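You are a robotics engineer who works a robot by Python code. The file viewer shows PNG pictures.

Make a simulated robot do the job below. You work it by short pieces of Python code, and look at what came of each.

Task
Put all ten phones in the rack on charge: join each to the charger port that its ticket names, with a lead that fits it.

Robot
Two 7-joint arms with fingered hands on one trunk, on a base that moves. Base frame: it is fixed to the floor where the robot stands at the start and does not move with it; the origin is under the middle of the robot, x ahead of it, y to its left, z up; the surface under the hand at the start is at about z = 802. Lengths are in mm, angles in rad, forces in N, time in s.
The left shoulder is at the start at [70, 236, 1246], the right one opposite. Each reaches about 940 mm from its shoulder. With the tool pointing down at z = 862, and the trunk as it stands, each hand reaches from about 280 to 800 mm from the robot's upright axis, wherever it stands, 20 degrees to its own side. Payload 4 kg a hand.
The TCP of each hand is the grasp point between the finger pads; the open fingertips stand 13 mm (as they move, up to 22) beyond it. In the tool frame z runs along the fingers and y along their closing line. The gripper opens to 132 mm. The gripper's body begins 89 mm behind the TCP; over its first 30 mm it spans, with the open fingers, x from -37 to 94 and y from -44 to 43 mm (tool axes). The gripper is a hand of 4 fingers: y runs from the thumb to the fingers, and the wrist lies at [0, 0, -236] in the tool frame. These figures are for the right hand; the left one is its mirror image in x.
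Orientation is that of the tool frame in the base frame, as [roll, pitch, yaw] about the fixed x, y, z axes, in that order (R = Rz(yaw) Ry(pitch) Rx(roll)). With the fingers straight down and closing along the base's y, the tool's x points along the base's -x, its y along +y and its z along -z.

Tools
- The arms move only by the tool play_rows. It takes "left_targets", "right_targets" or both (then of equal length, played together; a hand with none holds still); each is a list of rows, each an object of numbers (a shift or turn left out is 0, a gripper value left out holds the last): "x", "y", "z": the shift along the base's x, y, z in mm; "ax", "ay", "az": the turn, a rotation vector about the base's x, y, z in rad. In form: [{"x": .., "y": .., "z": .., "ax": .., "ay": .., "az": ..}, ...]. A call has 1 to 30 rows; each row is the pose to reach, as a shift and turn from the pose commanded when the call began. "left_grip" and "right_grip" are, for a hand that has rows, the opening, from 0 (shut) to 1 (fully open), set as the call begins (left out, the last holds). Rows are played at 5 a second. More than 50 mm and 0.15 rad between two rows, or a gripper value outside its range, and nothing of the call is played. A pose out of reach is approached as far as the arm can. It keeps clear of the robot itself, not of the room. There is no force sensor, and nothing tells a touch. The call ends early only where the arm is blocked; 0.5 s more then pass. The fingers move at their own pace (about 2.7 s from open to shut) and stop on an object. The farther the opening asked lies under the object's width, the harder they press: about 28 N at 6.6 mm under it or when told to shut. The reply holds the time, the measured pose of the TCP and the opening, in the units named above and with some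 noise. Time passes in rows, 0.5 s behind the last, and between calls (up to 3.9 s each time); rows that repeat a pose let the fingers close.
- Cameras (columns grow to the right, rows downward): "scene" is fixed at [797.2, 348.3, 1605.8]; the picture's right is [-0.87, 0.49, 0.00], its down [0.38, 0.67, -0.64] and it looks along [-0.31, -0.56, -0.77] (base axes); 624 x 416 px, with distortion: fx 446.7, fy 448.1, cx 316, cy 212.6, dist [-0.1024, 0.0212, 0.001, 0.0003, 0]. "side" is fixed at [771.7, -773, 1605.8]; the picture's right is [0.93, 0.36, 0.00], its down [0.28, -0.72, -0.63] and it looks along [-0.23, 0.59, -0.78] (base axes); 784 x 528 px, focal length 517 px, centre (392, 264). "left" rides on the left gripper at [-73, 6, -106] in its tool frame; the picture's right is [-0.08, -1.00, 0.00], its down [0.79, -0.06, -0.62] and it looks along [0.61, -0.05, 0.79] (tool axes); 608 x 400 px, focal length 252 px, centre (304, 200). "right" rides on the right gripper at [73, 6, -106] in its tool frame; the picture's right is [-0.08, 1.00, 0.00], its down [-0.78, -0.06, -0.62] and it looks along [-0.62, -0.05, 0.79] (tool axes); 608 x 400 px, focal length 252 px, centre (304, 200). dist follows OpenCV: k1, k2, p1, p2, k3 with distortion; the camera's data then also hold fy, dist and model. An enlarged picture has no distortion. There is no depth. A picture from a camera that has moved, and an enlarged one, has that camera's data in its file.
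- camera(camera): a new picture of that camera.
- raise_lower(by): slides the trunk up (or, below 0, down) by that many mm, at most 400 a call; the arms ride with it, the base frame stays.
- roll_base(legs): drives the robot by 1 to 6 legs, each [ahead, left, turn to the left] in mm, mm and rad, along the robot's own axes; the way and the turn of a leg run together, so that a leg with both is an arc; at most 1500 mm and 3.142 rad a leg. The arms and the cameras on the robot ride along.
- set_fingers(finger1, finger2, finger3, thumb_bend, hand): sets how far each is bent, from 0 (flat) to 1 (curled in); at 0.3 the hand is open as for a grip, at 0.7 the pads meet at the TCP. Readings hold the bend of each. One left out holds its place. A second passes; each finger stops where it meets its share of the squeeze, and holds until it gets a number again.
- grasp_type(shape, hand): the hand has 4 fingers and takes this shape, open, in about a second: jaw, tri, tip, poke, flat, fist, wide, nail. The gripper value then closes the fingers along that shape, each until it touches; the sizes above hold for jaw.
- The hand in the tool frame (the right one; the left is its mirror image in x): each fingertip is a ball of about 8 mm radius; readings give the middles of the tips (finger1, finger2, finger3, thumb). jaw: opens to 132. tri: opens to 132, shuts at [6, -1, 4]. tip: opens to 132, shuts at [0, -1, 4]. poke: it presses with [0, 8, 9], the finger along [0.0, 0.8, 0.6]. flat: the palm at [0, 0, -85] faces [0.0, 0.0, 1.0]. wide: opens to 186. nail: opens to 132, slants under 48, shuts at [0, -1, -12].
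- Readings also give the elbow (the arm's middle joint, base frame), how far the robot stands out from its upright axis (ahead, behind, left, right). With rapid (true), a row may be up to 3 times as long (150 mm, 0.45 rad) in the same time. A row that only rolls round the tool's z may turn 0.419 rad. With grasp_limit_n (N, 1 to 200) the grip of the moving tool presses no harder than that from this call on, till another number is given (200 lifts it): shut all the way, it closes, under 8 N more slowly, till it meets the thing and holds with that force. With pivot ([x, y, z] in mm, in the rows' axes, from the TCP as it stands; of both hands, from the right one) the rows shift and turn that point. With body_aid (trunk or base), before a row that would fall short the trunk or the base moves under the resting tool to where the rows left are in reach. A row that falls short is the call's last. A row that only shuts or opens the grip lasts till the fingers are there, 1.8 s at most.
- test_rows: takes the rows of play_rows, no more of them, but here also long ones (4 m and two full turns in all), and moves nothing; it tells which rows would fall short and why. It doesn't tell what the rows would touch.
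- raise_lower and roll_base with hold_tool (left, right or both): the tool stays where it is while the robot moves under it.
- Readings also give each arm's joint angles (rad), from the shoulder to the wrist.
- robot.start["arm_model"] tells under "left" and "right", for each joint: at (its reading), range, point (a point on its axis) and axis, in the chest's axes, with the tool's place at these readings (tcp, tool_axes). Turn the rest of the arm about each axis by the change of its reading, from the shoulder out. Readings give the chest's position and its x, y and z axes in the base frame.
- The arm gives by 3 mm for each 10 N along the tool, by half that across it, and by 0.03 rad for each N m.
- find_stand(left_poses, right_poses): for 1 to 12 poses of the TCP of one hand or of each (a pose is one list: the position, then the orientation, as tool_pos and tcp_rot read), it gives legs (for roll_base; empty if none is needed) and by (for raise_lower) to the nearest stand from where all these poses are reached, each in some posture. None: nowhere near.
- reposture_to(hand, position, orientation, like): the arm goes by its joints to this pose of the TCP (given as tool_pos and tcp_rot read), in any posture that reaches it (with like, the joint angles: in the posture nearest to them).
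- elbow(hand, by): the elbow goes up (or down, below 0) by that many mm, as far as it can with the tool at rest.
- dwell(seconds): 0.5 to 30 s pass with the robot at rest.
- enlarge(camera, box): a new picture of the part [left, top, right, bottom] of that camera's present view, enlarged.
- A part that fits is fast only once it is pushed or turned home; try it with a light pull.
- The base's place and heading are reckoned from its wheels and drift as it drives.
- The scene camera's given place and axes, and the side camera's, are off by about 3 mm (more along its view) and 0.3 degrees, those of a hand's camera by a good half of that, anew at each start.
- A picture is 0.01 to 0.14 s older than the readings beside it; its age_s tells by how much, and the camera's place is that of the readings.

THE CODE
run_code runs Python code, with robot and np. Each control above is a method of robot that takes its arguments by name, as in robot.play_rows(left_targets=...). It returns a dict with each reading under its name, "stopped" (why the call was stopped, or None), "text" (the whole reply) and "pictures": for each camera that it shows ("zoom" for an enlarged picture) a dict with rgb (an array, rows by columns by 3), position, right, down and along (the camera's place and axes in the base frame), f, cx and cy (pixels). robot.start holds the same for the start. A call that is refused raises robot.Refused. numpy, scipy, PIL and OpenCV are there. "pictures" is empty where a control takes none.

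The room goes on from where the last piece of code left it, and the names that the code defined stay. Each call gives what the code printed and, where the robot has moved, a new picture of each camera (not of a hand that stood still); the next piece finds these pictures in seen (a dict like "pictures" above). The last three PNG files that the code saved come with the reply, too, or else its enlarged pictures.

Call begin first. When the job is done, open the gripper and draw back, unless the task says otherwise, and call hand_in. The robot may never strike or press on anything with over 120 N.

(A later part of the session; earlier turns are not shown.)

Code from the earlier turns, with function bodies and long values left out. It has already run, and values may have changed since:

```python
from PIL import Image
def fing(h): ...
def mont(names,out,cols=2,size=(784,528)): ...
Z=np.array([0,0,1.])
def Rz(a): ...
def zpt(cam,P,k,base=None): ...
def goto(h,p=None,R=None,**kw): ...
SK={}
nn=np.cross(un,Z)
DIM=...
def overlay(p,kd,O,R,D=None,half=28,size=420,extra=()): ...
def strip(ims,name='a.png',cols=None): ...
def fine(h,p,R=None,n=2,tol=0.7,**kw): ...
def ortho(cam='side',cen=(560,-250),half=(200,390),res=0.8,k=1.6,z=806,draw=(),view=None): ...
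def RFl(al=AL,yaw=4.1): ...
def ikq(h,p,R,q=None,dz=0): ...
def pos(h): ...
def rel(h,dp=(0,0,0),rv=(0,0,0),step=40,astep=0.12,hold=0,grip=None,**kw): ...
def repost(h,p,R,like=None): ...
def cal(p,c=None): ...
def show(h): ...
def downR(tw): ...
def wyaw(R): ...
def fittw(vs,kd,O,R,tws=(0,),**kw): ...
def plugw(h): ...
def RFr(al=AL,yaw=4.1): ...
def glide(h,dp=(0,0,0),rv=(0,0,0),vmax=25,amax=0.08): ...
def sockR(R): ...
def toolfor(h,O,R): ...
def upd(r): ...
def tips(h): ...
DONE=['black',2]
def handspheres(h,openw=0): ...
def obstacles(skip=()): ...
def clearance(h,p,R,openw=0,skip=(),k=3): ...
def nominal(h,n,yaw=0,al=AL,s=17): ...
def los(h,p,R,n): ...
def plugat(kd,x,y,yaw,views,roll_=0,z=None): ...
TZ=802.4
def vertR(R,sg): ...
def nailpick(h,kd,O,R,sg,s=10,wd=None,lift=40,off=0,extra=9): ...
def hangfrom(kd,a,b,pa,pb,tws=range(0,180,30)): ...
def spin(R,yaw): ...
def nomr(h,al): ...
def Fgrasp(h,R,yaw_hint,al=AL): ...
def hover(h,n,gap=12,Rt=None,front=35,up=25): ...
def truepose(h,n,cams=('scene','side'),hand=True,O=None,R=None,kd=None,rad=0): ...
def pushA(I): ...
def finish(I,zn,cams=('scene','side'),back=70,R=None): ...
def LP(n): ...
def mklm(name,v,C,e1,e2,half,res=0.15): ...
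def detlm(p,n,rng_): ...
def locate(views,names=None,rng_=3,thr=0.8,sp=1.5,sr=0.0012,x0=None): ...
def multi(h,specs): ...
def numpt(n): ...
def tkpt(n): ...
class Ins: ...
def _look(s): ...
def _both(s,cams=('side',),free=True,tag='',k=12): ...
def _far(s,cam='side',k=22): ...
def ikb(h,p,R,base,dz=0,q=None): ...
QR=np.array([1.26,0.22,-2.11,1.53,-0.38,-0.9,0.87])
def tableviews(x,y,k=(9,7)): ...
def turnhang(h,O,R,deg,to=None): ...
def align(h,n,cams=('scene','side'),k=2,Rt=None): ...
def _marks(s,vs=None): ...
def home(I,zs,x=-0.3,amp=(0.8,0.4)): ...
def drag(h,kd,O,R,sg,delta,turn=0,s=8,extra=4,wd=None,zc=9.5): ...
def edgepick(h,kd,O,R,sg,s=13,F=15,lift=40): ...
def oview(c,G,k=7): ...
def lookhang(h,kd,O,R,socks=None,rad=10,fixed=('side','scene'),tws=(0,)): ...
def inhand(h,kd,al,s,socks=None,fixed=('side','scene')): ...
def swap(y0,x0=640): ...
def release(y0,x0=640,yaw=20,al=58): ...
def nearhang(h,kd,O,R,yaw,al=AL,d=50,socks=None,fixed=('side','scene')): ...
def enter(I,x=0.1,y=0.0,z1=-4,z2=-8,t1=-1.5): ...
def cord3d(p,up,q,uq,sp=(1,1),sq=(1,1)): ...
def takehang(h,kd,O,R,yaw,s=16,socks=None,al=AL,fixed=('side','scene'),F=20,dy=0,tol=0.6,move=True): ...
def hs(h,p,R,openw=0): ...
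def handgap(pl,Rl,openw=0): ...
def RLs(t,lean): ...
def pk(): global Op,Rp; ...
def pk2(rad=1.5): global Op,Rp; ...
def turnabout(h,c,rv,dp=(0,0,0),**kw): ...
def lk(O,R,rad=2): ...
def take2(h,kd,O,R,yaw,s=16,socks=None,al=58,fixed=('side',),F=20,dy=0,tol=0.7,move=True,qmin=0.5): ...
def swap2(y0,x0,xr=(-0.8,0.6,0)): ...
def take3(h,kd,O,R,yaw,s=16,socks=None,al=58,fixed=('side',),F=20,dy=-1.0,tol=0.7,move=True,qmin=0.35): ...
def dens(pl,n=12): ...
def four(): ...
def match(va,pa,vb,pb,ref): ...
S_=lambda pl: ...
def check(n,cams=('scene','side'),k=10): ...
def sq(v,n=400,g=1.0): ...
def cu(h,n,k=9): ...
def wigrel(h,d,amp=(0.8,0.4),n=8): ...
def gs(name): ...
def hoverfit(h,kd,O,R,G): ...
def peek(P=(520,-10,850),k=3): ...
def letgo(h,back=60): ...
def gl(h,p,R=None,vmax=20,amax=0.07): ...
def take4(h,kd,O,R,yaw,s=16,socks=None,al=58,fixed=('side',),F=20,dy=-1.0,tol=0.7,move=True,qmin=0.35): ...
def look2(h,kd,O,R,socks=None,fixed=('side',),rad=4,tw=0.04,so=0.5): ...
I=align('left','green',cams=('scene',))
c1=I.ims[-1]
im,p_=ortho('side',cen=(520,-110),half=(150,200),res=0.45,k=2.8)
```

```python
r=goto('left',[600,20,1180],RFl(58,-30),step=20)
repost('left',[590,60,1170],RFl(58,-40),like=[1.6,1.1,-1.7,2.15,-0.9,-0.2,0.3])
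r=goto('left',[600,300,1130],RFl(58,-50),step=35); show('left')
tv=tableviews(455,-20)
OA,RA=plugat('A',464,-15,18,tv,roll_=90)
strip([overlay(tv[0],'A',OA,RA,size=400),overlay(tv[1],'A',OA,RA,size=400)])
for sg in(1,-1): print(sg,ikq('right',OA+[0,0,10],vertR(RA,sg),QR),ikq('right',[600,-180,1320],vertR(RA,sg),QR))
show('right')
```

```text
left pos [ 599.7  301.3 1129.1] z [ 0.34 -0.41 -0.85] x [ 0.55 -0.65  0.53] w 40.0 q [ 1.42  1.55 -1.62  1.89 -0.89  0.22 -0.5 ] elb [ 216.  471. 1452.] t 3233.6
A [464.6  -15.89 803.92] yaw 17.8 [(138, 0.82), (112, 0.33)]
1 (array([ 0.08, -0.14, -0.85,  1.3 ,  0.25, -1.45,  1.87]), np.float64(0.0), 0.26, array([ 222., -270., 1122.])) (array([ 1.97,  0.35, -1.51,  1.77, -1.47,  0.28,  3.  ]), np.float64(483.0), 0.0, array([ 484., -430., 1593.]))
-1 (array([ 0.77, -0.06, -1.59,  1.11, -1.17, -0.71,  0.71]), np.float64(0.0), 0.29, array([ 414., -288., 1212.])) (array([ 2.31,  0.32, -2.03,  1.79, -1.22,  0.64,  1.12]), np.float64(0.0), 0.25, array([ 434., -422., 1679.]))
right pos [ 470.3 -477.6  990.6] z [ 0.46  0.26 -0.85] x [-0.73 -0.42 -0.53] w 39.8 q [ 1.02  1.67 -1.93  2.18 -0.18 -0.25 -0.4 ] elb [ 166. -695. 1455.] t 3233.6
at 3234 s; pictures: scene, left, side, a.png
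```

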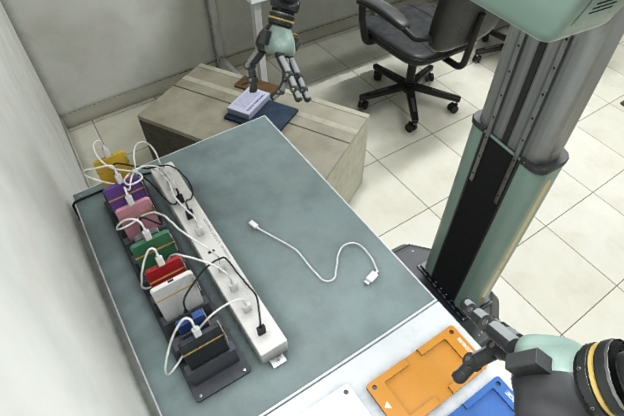

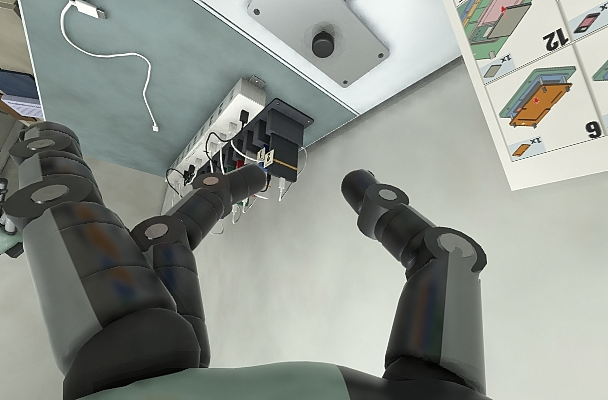

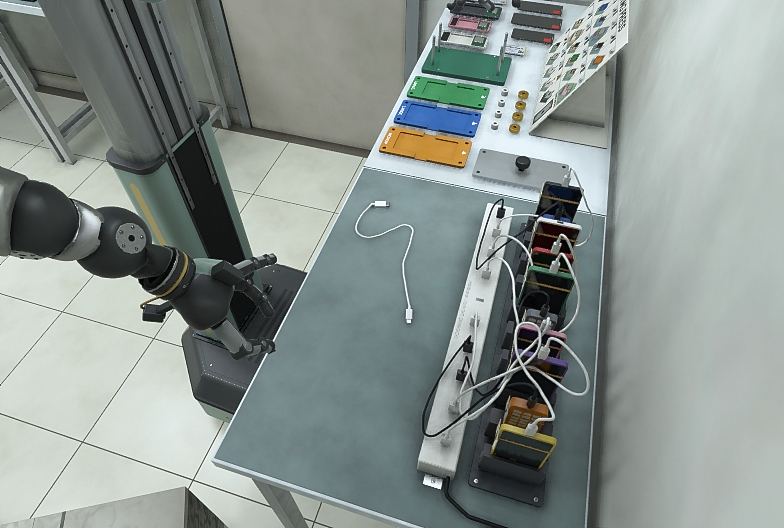

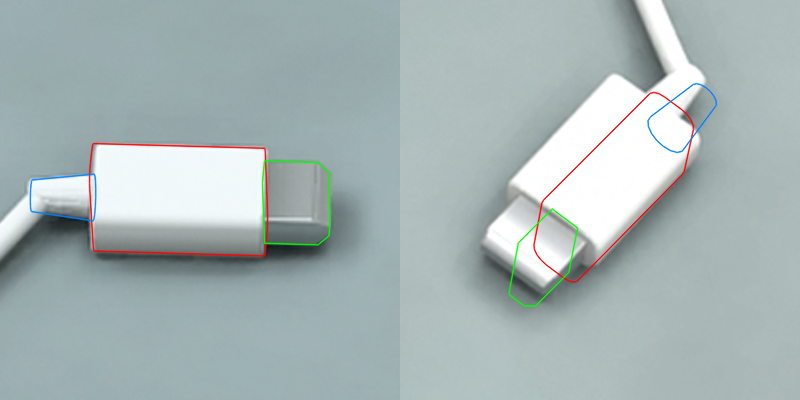

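```python
OA,RA=plugat('A',465,-16,18,tv)
Rg=vertR(RA,-1)
r=goto('right',[500,-250,980],Rg,step=35,astep=0.12); r=goto('right',[OA[0]-10,OA[1]-5,900],Rg,step=30); show('right')
if r['ok']:
    OA[2]=TZ+DIM['A']['T']/2
    res=nailpick('right','A',OA,RA,-1,s=12.5); fing('right')
```

```text
A [465.37 -17.65 805.87] yaw 19.0 [(138, 0.91), (125, 0.76)]
right pos [455.4 -20.2 903. ] z [-0. -0. -1.] x [-0.94 -0.33  0.  ] w 39.8 q [ 1.16 -0.08 -1.92  1.48 -1.22 -0.38  1.24] elb [ 489. -288. 1318.] t 3238.6
 hover fit [466.98 -17.32 806.4 ] moved [ 1.6  0.3 -0. ] yaw 18.9 [(132, 0.87)]
 down err [-1.07  2.09 -0.5 ]
 width 12.0
 width 11.4
right nail w 11.4 bend [0.21, 0.72, 0.22, 0.55] tips [[22.6, 83.9, 0.9], [0.5, 12.9, -11.0], [-23.0, 83.1, 0.7], [-0.7, -16.8, -12.7]] t 3253.1
at 3253 s; pictures: scene, right, side, a.png
```

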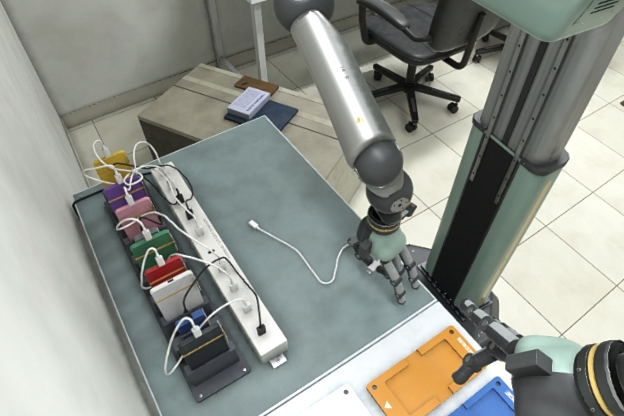

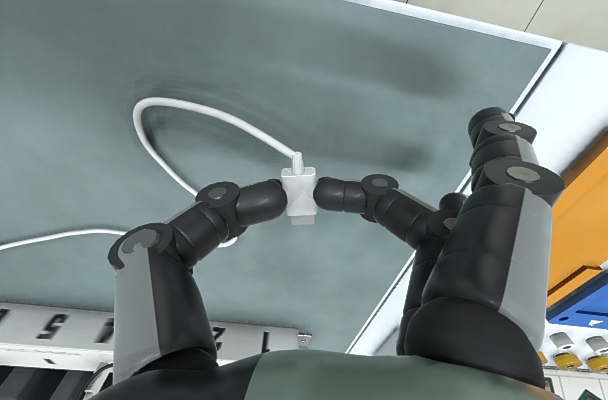

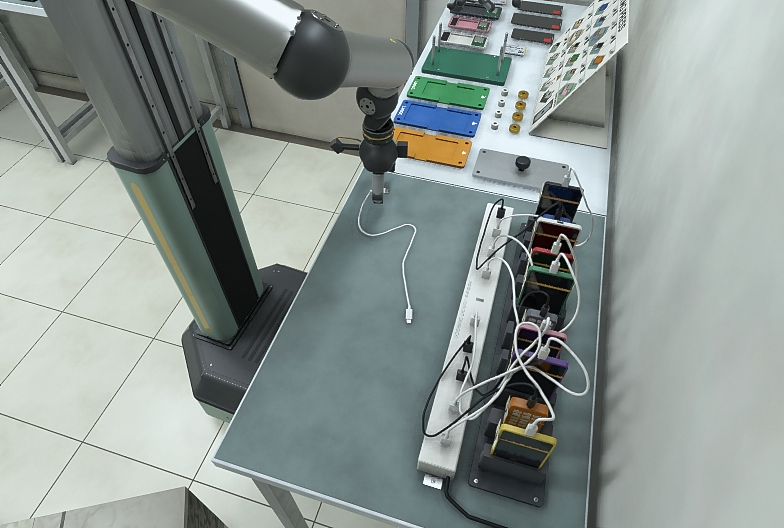

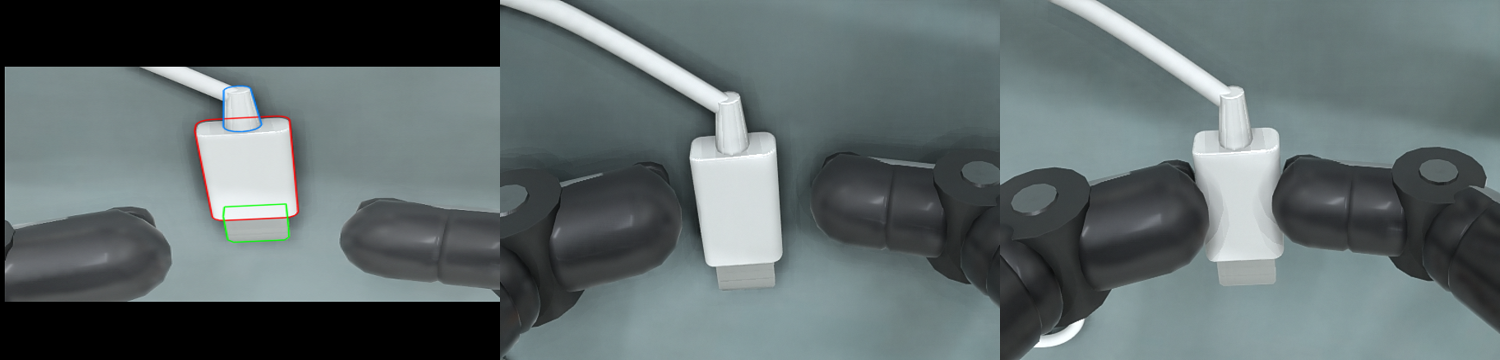

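```python
gl('right',[550,-120,1100],vmax=28); gl('right',[610,-210,1250],vmax=22); gl('right',[620,-165,1325],vmax=12); fing('right')
r=goto('left',[590,20,1010],RFl(58,-80),step=40,astep=0.14); show('left'); upd(robot.dwell(seconds=1))
HP=np.array([605,-165,890.])
a=cal(zpt('side',HP,3.5)); b=cal(zpt('scene',HP,3.5)); mont([a,b],'a.png')
```

```text
right nail w 11.3 bend [0.22, 0.72, 0.22, 0.55] tips [[23.0, 81.9, 2.0], [0.5, 12.9, -11.0], [-23.0, 82.1, 2.1], [-0.7, -16.8, -12.7]] t 3262.3
left pos [ 588.1   18.7 1013.4] z [ 0.09 -0.52 -0.85] x [ 0.15 -0.84  0.53] w 40.0 q [ 1.27  0.93 -1.77  1.88 -0.71 -0.02 -0.57] elb [ 400.  385. 1389.] t 3264.7
at 3266 s; pictures: scene, right, left, side, a.png
```

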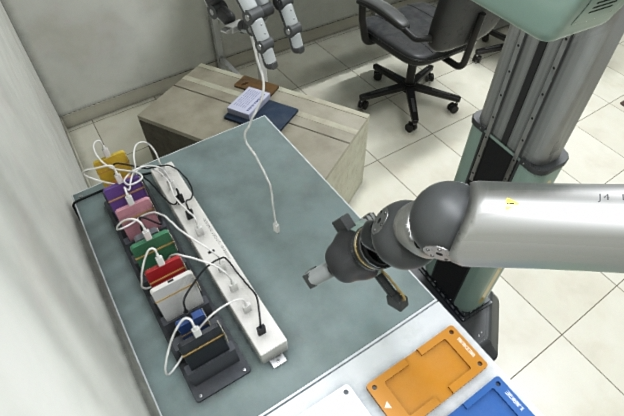

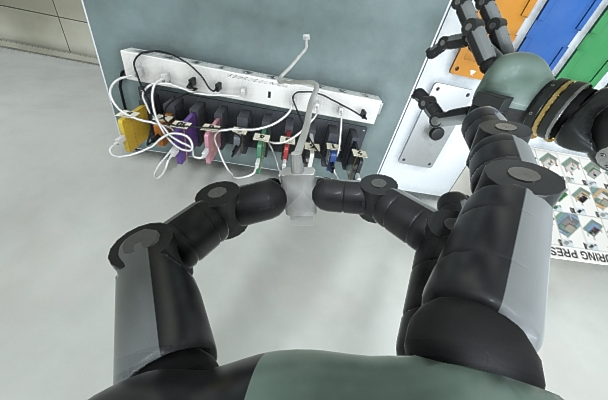

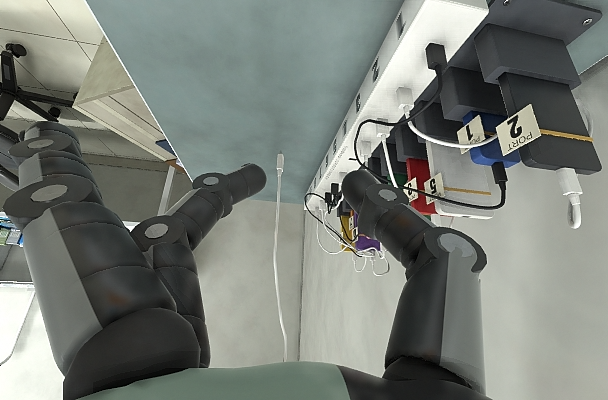

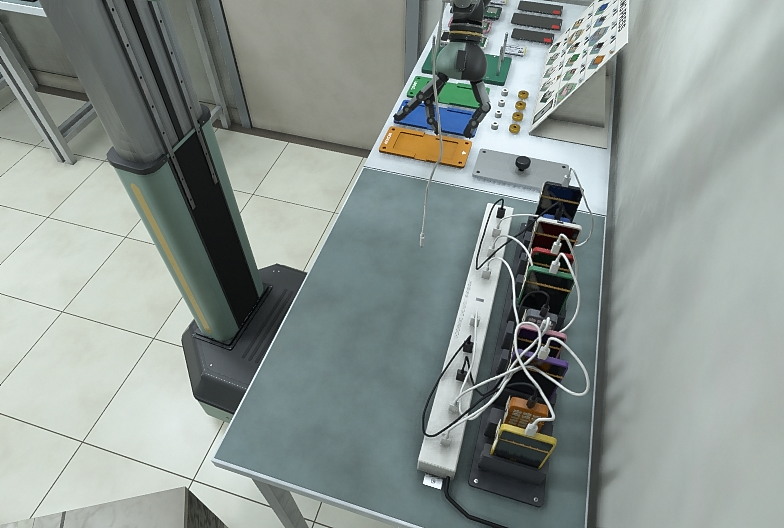

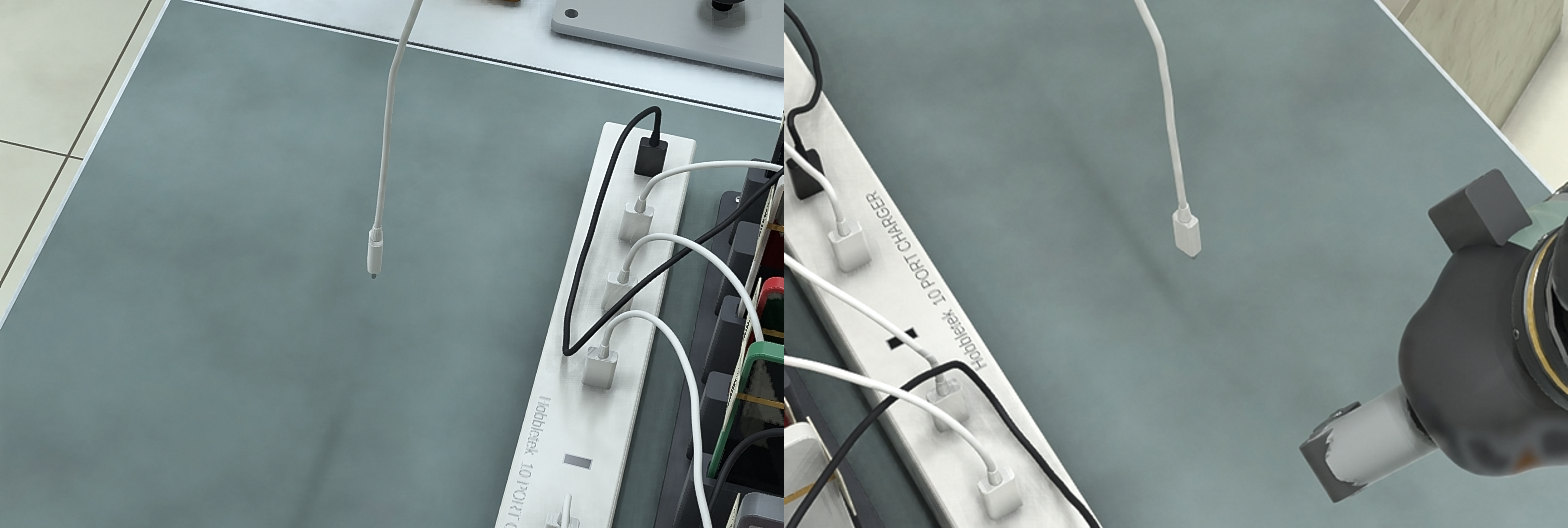

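```python
O,R,ims=hangfrom('C',a,b,(375,254),(1187-784,233)); yw=wyaw(R); yw=yw-180 if yw>20 else yw; print(O,R[:,0],yw)
d=-92-yw; c=O*[1,1,0]+[0,0,pos('right')[2]]; M=Rz(d)
glide('right',c+M@(pos('right')-c)-pos('right')+[10,0,0],Z*np.radians(d),vmax=5,amax=0.045); upd(robot.dwell(seconds=3))
O=O+[10,0,0]; R=M@R
for i in range(2):
    O,R,ims=fittw([oview('side',O+[0,0,12],7),oview('scene',O+[0,0,12],7)],'C',O,R,tws=(0,),so=0.2,rad=8,sp=10,sig=(3,3,3,0.15,0.15,0.4))
    if i==0: upd(robot.dwell(seconds=0.6))
yw=wyaw(R); yw=yw-180 if yw>20 else yw; print(yw); strip(ims); fing('right')
```

```text
fit [ 596.76 -168.53  889.62] axis [-0.01 -0.03 -1.  ] wyaw -65.7 [(77, 0.84), (80, 0.81)] offs [0.1]
[ 596.76 -168.53  889.62] [-0.01 -0.03 -1.  ] -65.74548407906516
fit [ 597.48 -168.43  889.51] axis [ 0.01  0.03 -1.  ] wyaw -77.7 [(77, 0.75), (74, 0.54)] offs [0.3]
fit [ 597.42 -168.19  889.35] axis [ 0.01  0.02 -1.  ] wyaw -77.6 [(76, 0.71), (76, 0.54)] offs [0.1]
-77.60546351885081
right nail w 10.7 bend [0.23, 0.72, 0.22, 0.55] tips [[22.4, 81.8, 2.4], [0.6, 12.5, -10.7], [-23.0, 82.1, 2.1], [0.3, -16.3, -12.5]] t 3272.5
at 3273 s; pictures: scene, right, side, a.png
```

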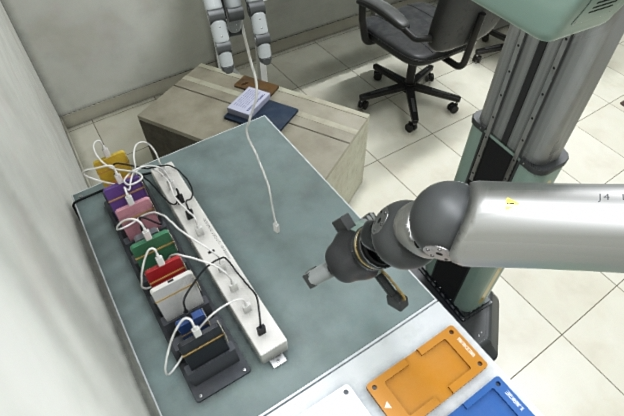

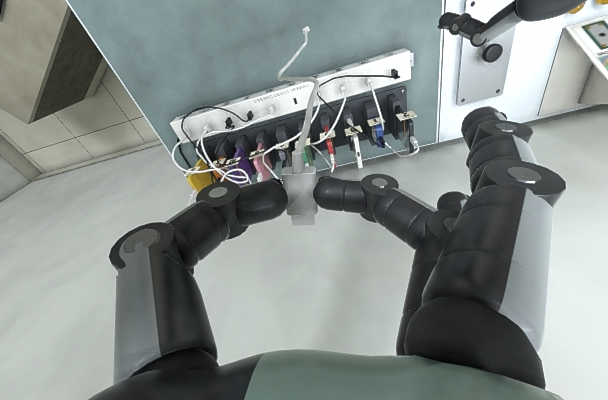

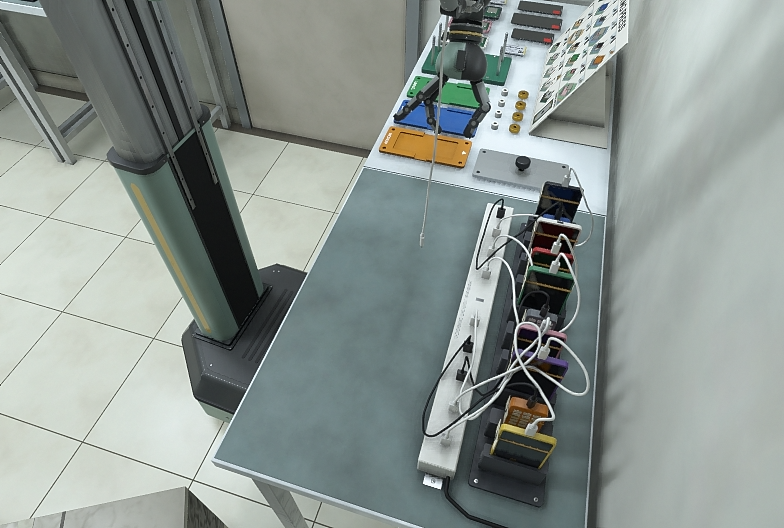

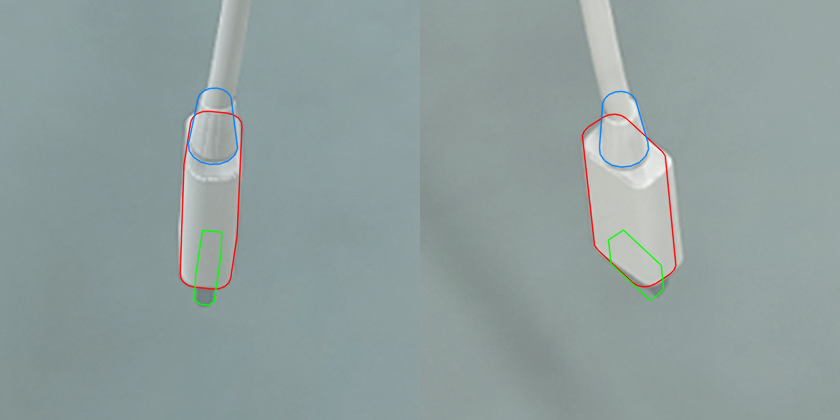

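```python
R=downR(-66); O=np.array([597.,-168.4,889.5])
res=nearhang('left','C',O,R,-66,al=58,d=30,socks=SK[5],fixed=('side','scene'))
if res:
    O,R,i2=res; yw=wyaw(R); yw=yw-180 if yw>20 else yw; print(O,R[:,0],yw)
    ok=take4('left','C',O,R,yw,s=14.8,socks=SK[5],fixed=('side',),dy=-1.8,qmin=0.55,tol=1.0); print(ok); fing('right')
```

```text
left pos [ 583.6 -139.9  909.9] z [ 0.13 -0.52 -0.85] x [ 0.35 -0.77  0.53] w 40.0 q [ 1.04  0.49 -1.76  1.59 -0.56 -0.26 -0.34] elb [ 452.  261. 1293.] t 3276.1
fixpose [0. 0. 0.] [0. 0. 0.] 0 [] NOT APPLIED
fit [ 598.66 -167.21  889.88] axis [-0.01 -0.01 -1.  ] wyaw -68.7 [(103, 0.68), (79, 0.95), (78, 0.72)] offs [2.1, 1.7]
[ 598.66 -167.21  889.88] [-0.01 -0.   -1.  ] -68.67900411938108
 fit [ 597.2 -167.4  888.4] [-0.   -0.01 -1.  ] -66.8 [(101, 0.89), (76, 0.86)]
 pinch error 0 [-2.54 -0.22  1.22]
 fit [ 597.6 -168.1  889.2] [-0.   -0.01 -1.  ] -67.1 [(103, 0.93), (76, 0.92)]
 pinch error 0 [ 0.47 -0.39  0.25]
left tip w 9.7 bend [0.06, 0.68, 0.04, 0.67] tips [[-23.0, 98.2, -7.6], [-0.4, 13.0, 4.3], [23.2, 99.2, -9.4], [0.1, -13.7, 2.4]] t 3282.7
 fit [ 600.2 -171.6  887.2] [ 0.01 -0.03 -1.  ] -68.0 [(90, 0.84), (76, 0.86)]
 pinch error 1 [-1.76 -4.22  1.22]
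 fit [ 601.8 -174.   887.4] [-0.  0. -1.] -69.1 [(90, 0.82), (76, 0.91)]
 pinch error 1 [-0.23 -4.38  1.72]
 fit [ 602.3 -175.4  888.3] [-0.01  0.01 -1.  ] -67.5 [(92, 0.93), (77, 0.83)]
 pinch error 1 [ 0.36 -2.4   1.62]
 fit [ 602.3 -175.4  888.2] [-0.01  0.01 -1.  ] -67.3 [(93, 0.95), (77, 0.84)]
 pinch error 1 [0.26 0.12 1.44]
left tip w 7.5 bend [0.24, 0.71, 0.26, 0.68] tips [[-22.6, 79.9, 3.2], [0.6, 8.5, 2.3], [23.2, 78.1, 4.0], [0.0, -9.8, 1.9]] t 3289.8
fit [ 600.53 -175.38  889.55] axis [-0.02 -0.02 -1.  ] wyaw -67.8 [(62, 0.94), (47, 0.79)] offs [0.4]
 pinch at [-13.18  -0.71  -0.45] in tool [-6.35 -1.   16.37] [-0.53 -0.07  0.85] [0.02 1.   0.09]
left tip w 6.4 bend [0.27, 0.71, 0.26, 0.68] tips [[-23.3, 78.4, 4.6], [0.1, 7.4, 3.7], [23.2, 78.1, 4.0], [0.2, -11.1, 1.4]] t 3292.0
 tip gap 18.6
fit [ 600.72 -175.5   889.23] axis [-0.02 -0.01 -1.  ] wyaw -68.0 [(63, 0.9), (52, 0.83)] offs [0.4]
 pinch at [-13.5   -0.97  -0.36] in tool [-6.38 -1.2  16.72] [-0.53 -0.07  0.84] [0.01 1.   0.1 ]
True
right nail w 10.6 bend [0.23, 0.73, 0.22, 0.56] tips [[22.4, 81.8, 2.4], [-0.2, 11.8, -10.9], [-23.0, 82.1, 2.1], [0.0, -15.7, -12.1]] t 3293.2
at 3293 s; pictures: scene, left, side, a.png
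```

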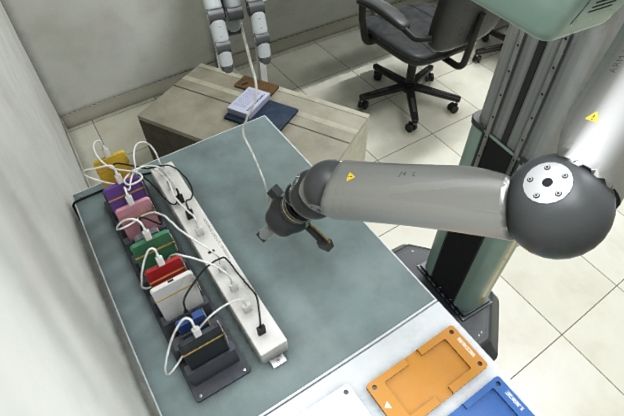

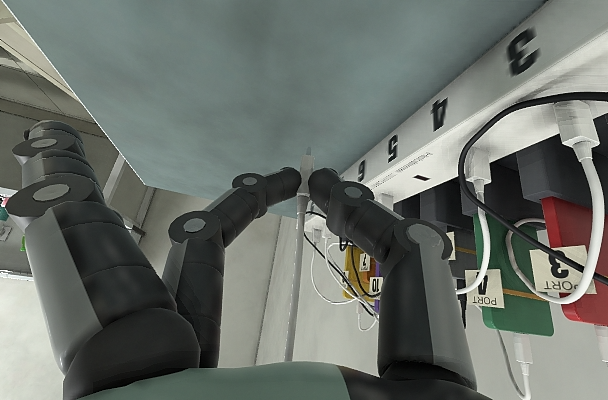

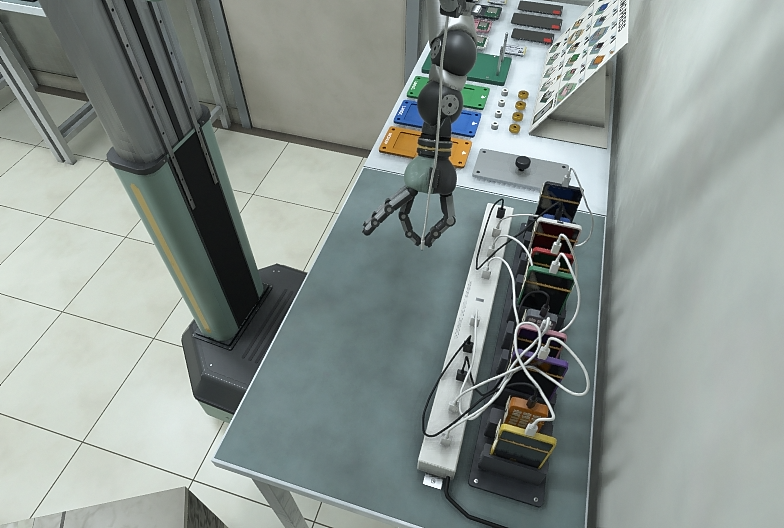

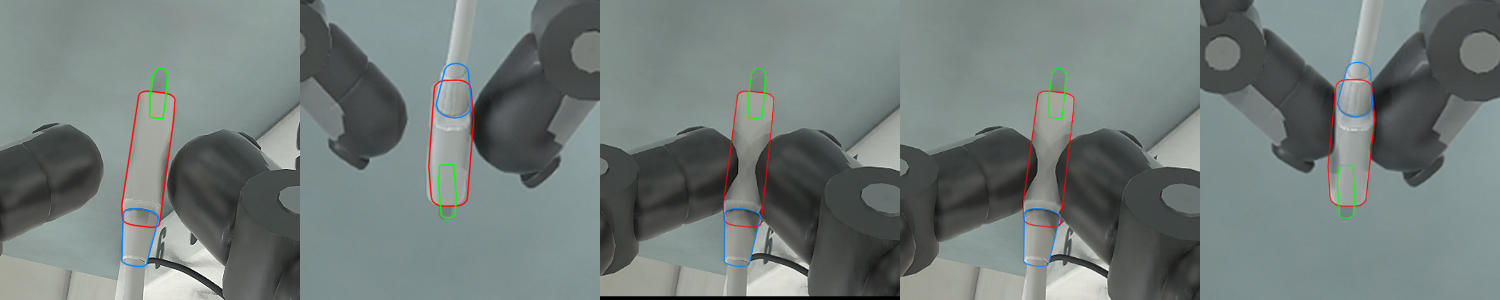

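```python
y0,x0=-130,610
swap2(y0,x0,xr=(-0.8,0.6,0))
a,b=release(y0,x0); fing('left')
```

```text
right nail w 10.5 bend [0.23, 0.73, 0.22, 0.56] tips [[22.4, 81.8, 2.4], [-0.2, 11.8, -10.9], [-23.0, 82.1, 2.1], [0.0, -15.7, -12.1]] t 3301.9
right nail w 10.5 bend [0.23, 0.73, 0.22, 0.56] tips [[22.4, 81.8, 2.4], [-0.2, 11.8, -10.9], [-23.0, 82.1, 2.1], [0.0, -15.7, -12.1]] t 3306.3
right pos [ 614.9 -254.3  936.6] z [ 0.  0. -1.] x [-0.8  0.6 -0. ] w 10.5 q [ 1.47  0.42 -2.12  1.55 -0.97 -0.09  1.77] elb [ 501. -463. 1412.] t 3306.3
left pos [ 609.9 -129.1 1273.5] z [ 0.1  -0.52 -0.85] x [ 0.15 -0.84  0.53] w 102.7 q [ 1.71  0.6  -1.49  1.96 -1.11  0.16  0.05] elb [ 479.  294. 1507.] t 3306.3
left fingers w 102.7 bend [0.0, 0.71, 0.0, 0.68] tips [[-23.2, 104.0, -13.2], [0.1, 7.4, 3.7], [23.2, 102.6, -14.2], [0.2, -11.1, 1.4]] t 3322.4
at 3322 s; pictures: scene, right, left, side, a.png
```

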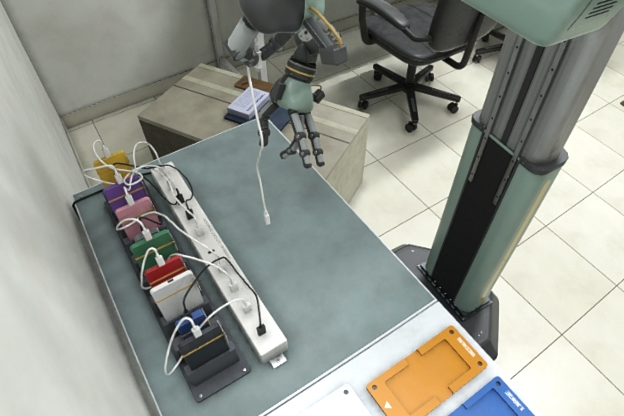

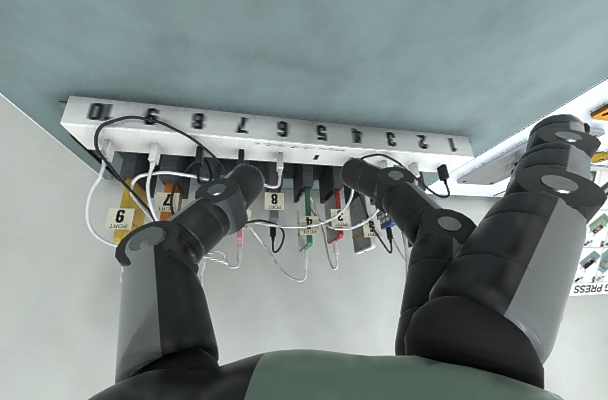

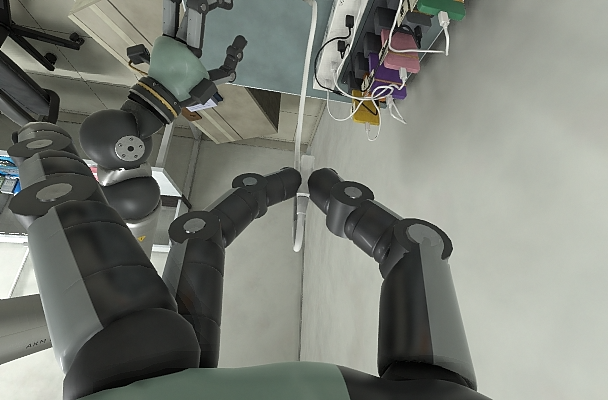

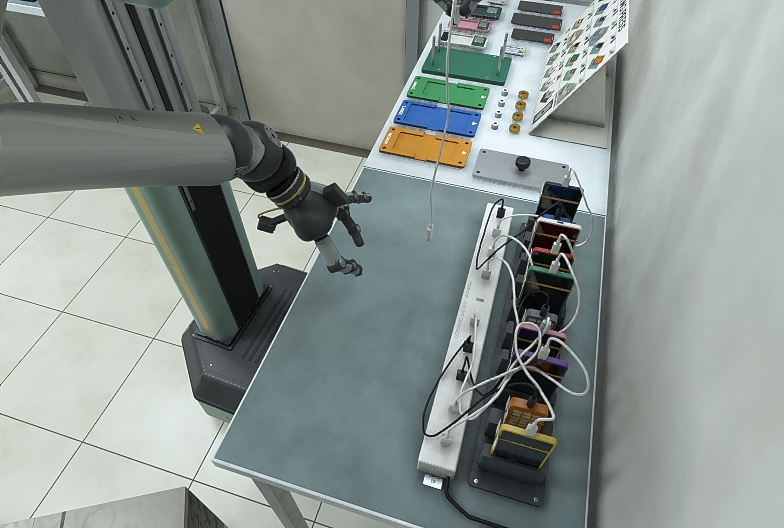

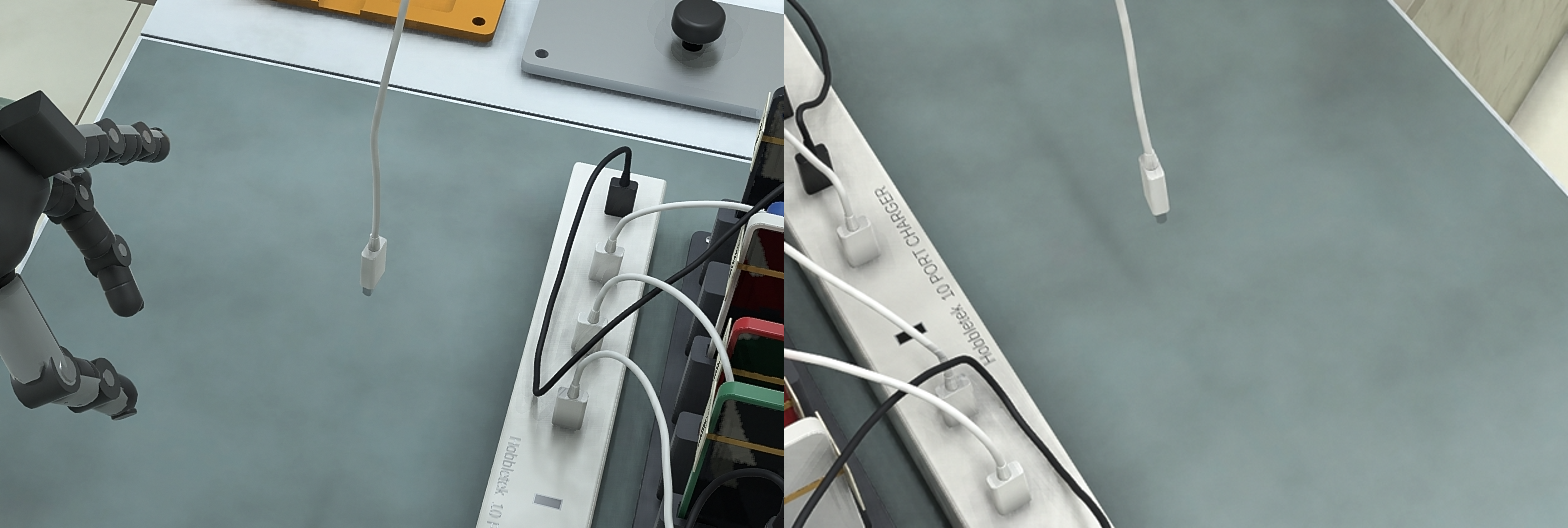

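```python
O,R,ims=hangfrom('A',a,b,(374,263),(1154-784,185)); yw=wyaw(R); yw=yw+180 if yw<-20 else yw; print(O,R[:,0],yw)
if -20<yw<126:
    r=goto('right',[O[0]-50,O[1]-130,960],RFr(58,yw),step=25,astep=0.1)
    res=nearhang('right','A',O,R,yw,al=58,d=30,socks=SK[5],fixed=('scene',))
    if res: O,R,i2=res; print(O,R[:,0],wyaw(R)); strip(ims+i2)
else: strip(ims)
```

```text
fit [ 612.47 -173.54  922.7 ] axis [ 0.    0.05 -1.  ] wyaw 83.4 [(96, 0.44), (97, 0.92)] offs [0.4]
[ 612.47 -173.54  922.7 ] [ 0.    0.05 -1.  ] 83.38483773923178
right pos [ 608.  -206.2  941.2] z [-0.03  0.57 -0.82] x [-0.1  -0.82 -0.57] w 40.3 q [ 1.33  0.71 -2.04  1.58 -0.51  0.24 -0.61] elb [ 450. -548. 1373.] t 3328.4
fit [ 612.87 -172.78  922.32] axis [ 0.    0.04 -1.  ] wyaw 83.5 [(119, 0.87), (99, 0.93)] offs [0.7]
[ 612.87 -172.78  922.32] [ 0.    0.04 -1.  ] 83.52477495091796
at 3329 s; pictures: scene, right, side, a.png
```

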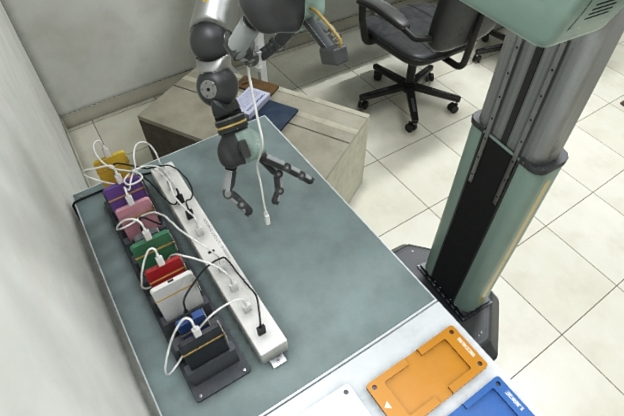

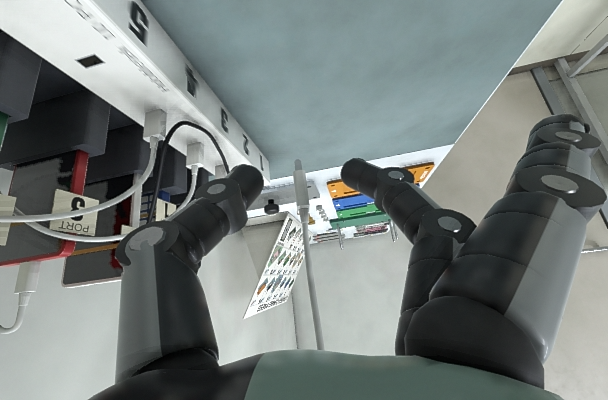

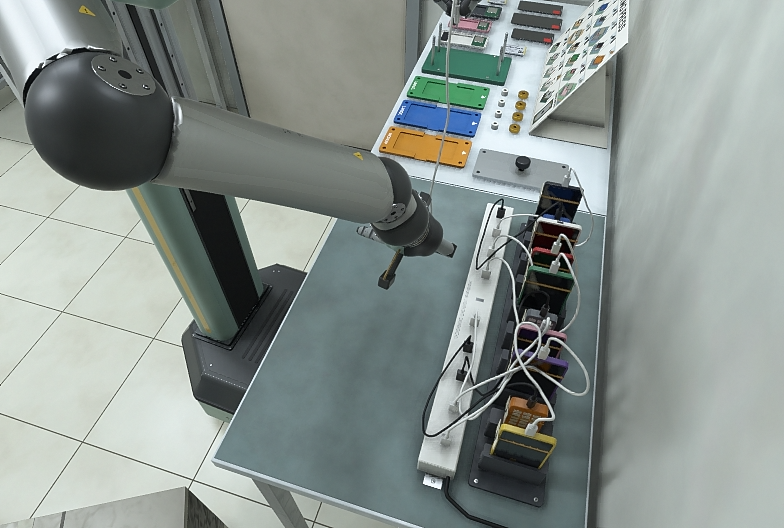

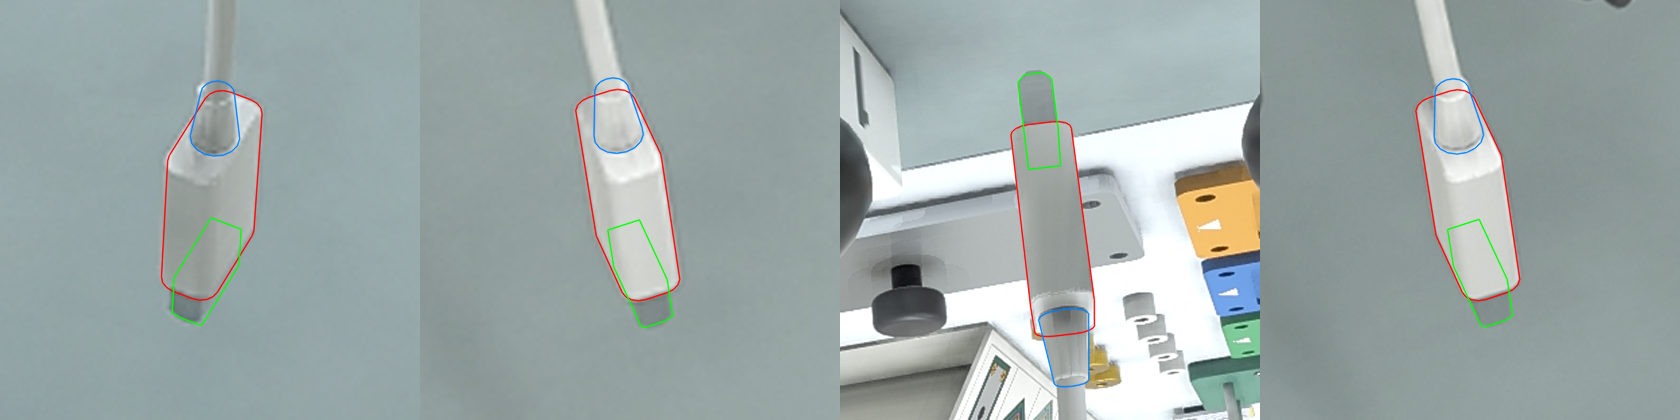

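```python
ok=take4('right','A',O,R,83.5,s=17.5,socks=SK[5],fixed=('scene',),dy=-1.0,qmin=0.55,tol=1.0); print(ok)
```

```text
fixpose [0. 0. 0.] [0. 0. 0.] 0 [] NOT APPLIED
 fit [ 612.9 -173.2  921.9] [-0.    0.03 -1.  ] 83.5 [(119, 0.88), (97, 0.8)]
 pinch error 0 [-0.38 -0.1   1.12]
fixpose [0. 0. 0.] [0. 0. 0.] 0 [] NOT APPLIED
 fit [ 612.8 -172.6  922.6] [-0.    0.03 -1.  ] 83.7 [(118, 0.9), (97, 0.84)]
 pinch error 0 [-0.14  0.51 -0.  ]
right tip w 10.3 bend [0.07, 0.68, 0.07, 0.67] tips [[23.1, 98.0, -7.5], [0.3, 11.1, 5.1], [-23.2, 96.9, -7.6], [-0.4, -13.5, 3.0]] t 3335.0
fixpose [0. 0. 0.] [0. 0. 0.] 0 [] NOT APPLIED
 fit [ 614.5 -171.6  922.1] [ 0.03  0.09 -1.  ] 84.1 [(114, 0.82), (74, 0.81)]
 pinch error 1 [-0.62  0.46  1.02]
right tip w 7.0 bend [0.26, 0.7, 0.25, 0.68] tips [[23.2, 78.2, 3.7], [-0.3, 8.8, 4.1], [-22.9, 79.3, 3.5], [0.0, -10.9, 2.4]] t 3337.4
fixpose [0. 0. 0.] [0. 0. 0.] 0 [] NOT APPLIED
fit [ 613.65 -171.6   923.3 ] axis [-0.    0.1  -0.99] wyaw 84.1 [(77, 0.9), (68, 0.81)] offs [0.8]
 pinch at [-16.87   0.51   0.26] in tool [ 7.78 -1.96 19.71] [ 0.49 -0.07  0.87] [0.   1.   0.08]
right tip w 6.5 bend [0.27, 0.7, 0.26, 0.68] tips [[23.2, 78.3, 2.7], [-0.3, 8.8, 4.1], [-23.2, 77.5, 3.0], [0.0, -10.9, 2.4]] t 3339.3
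 tip gap 19.8
fixpose [0. 0. 0.] [0. 0. 0.] 0 [] NOT APPLIED
fit [ 613.52 -171.64  923.38] axis [-0.    0.09 -1.  ] wyaw 84.0 [(77, 0.91), (68, 0.79)] offs [0.8]
 pinch at [-16.79   0.55   0.11] in tool [ 7.78 -1.86 19.63] [ 0.49 -0.07  0.87] [0.   1.   0.08]
True
at 3340 s; pictures: scene, right, side, a.png
```

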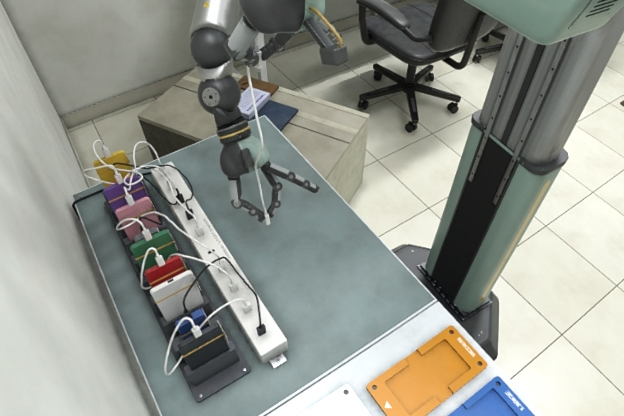

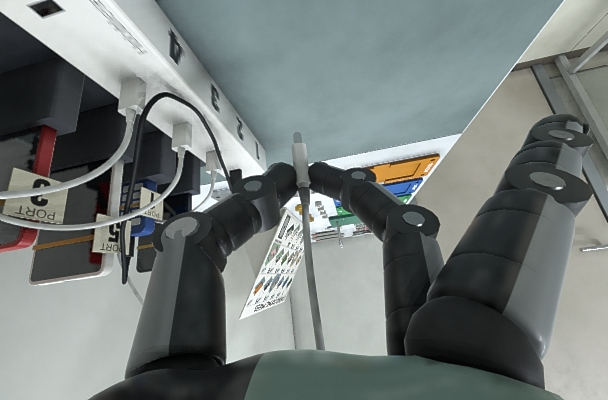

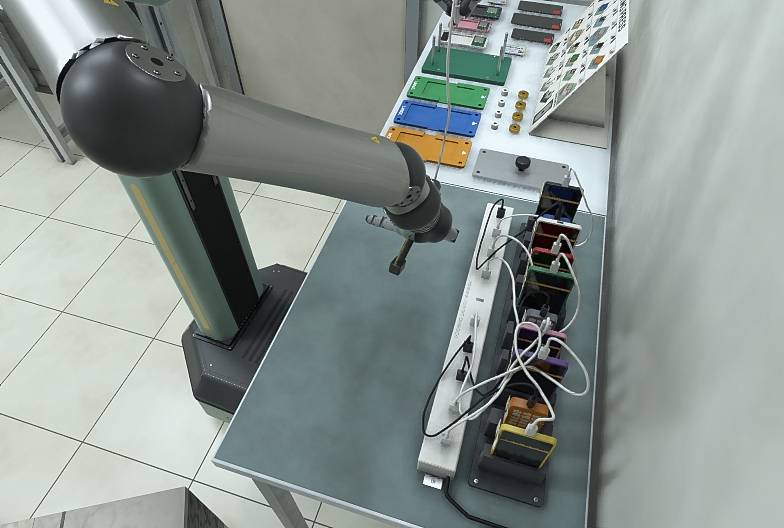

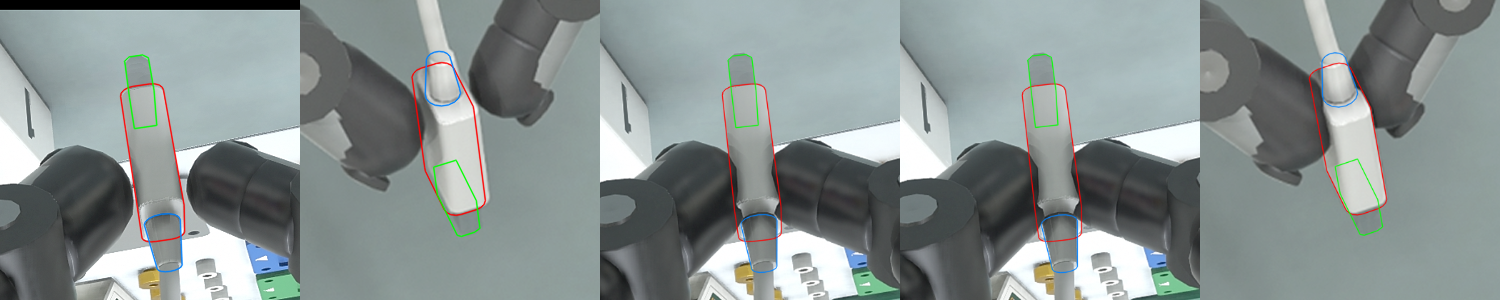

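```python
gl('left',[650,-90,1215],RFl(58,-60),vmax=30)
n=5; O,R=plugw('right'); Rt=sockR(R)
p,Rr=toolfor('right',SK[n]+[0,0,19],Rt); print(Rr[:,2])
gl('right',p+[0,0,20]-85*nn,Rr,vmax=15,amax=0.1); gl('left',[665,-80,1195],RFl(58,-40),vmax=20)
fine('right',p+[0,0,5]-60*nn,Rr,step=10); fing('right'); show('right')
ims=inhand('right','A',58,17,socks=SK[5],fixed=('scene','side'))
print(clearance('right',p-[0,0,20],Rr,k=5))
P=SK[5]+[0,0,35]
va=cal(zpt('side',P,6)); vb=cal(zpt('scene',P,5)); vc=cal(zpt('right',P,1.5)); mont([va,vb,vc],'a.png',cols=3,size=(588,396))
```

```text
[ 0.48  0.12 -0.87]
right fingers w 102.2 bend [0.0, 0.7, 0.01, 0.68] tips [[23.0, 102.1, -13.7], [-0.3, 8.8, 4.1], [-23.1, 101.9, -12.1], [0.0, -10.9, 2.4]] t 3350.3
right pos [ 664.7 -223.   888.5] z [ 0.48  0.12 -0.87] x [-0.87 -0.06 -0.49] w 102.2 q [ 1.04  0.61 -1.8   1.63 -0.51 -0.74  0.54] elb [ 433. -525. 1293.] t 3350.3
fixpose [0. 0. 0.] [0. 0. 0.] 0 [] NOT APPLIED
fit [ 669.   -223.16  867.29] axis [ 0.01 -0.   -1.  ] wyaw 3.4 [(75, 0.84), (71, 0.51), (67, 0.72)] offs [2.3, 0.8]
 pinch at [-17.35   1.48   0.04] in tool [ 7.08 -1.93 20.65] [ 0.48 -0.08  0.87] [-0.01  1.    0.09]
[(6.3, 'thumb', 'charger'), (8.1, 'f2', 'charger'), (8.9, 'f3', '3_sr'), (12.2, 'thumb', '6_sr'), (14.6, 'thumb', '6_plug')]
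at 3350 s; pictures: scene, right, left, side, a.png
```

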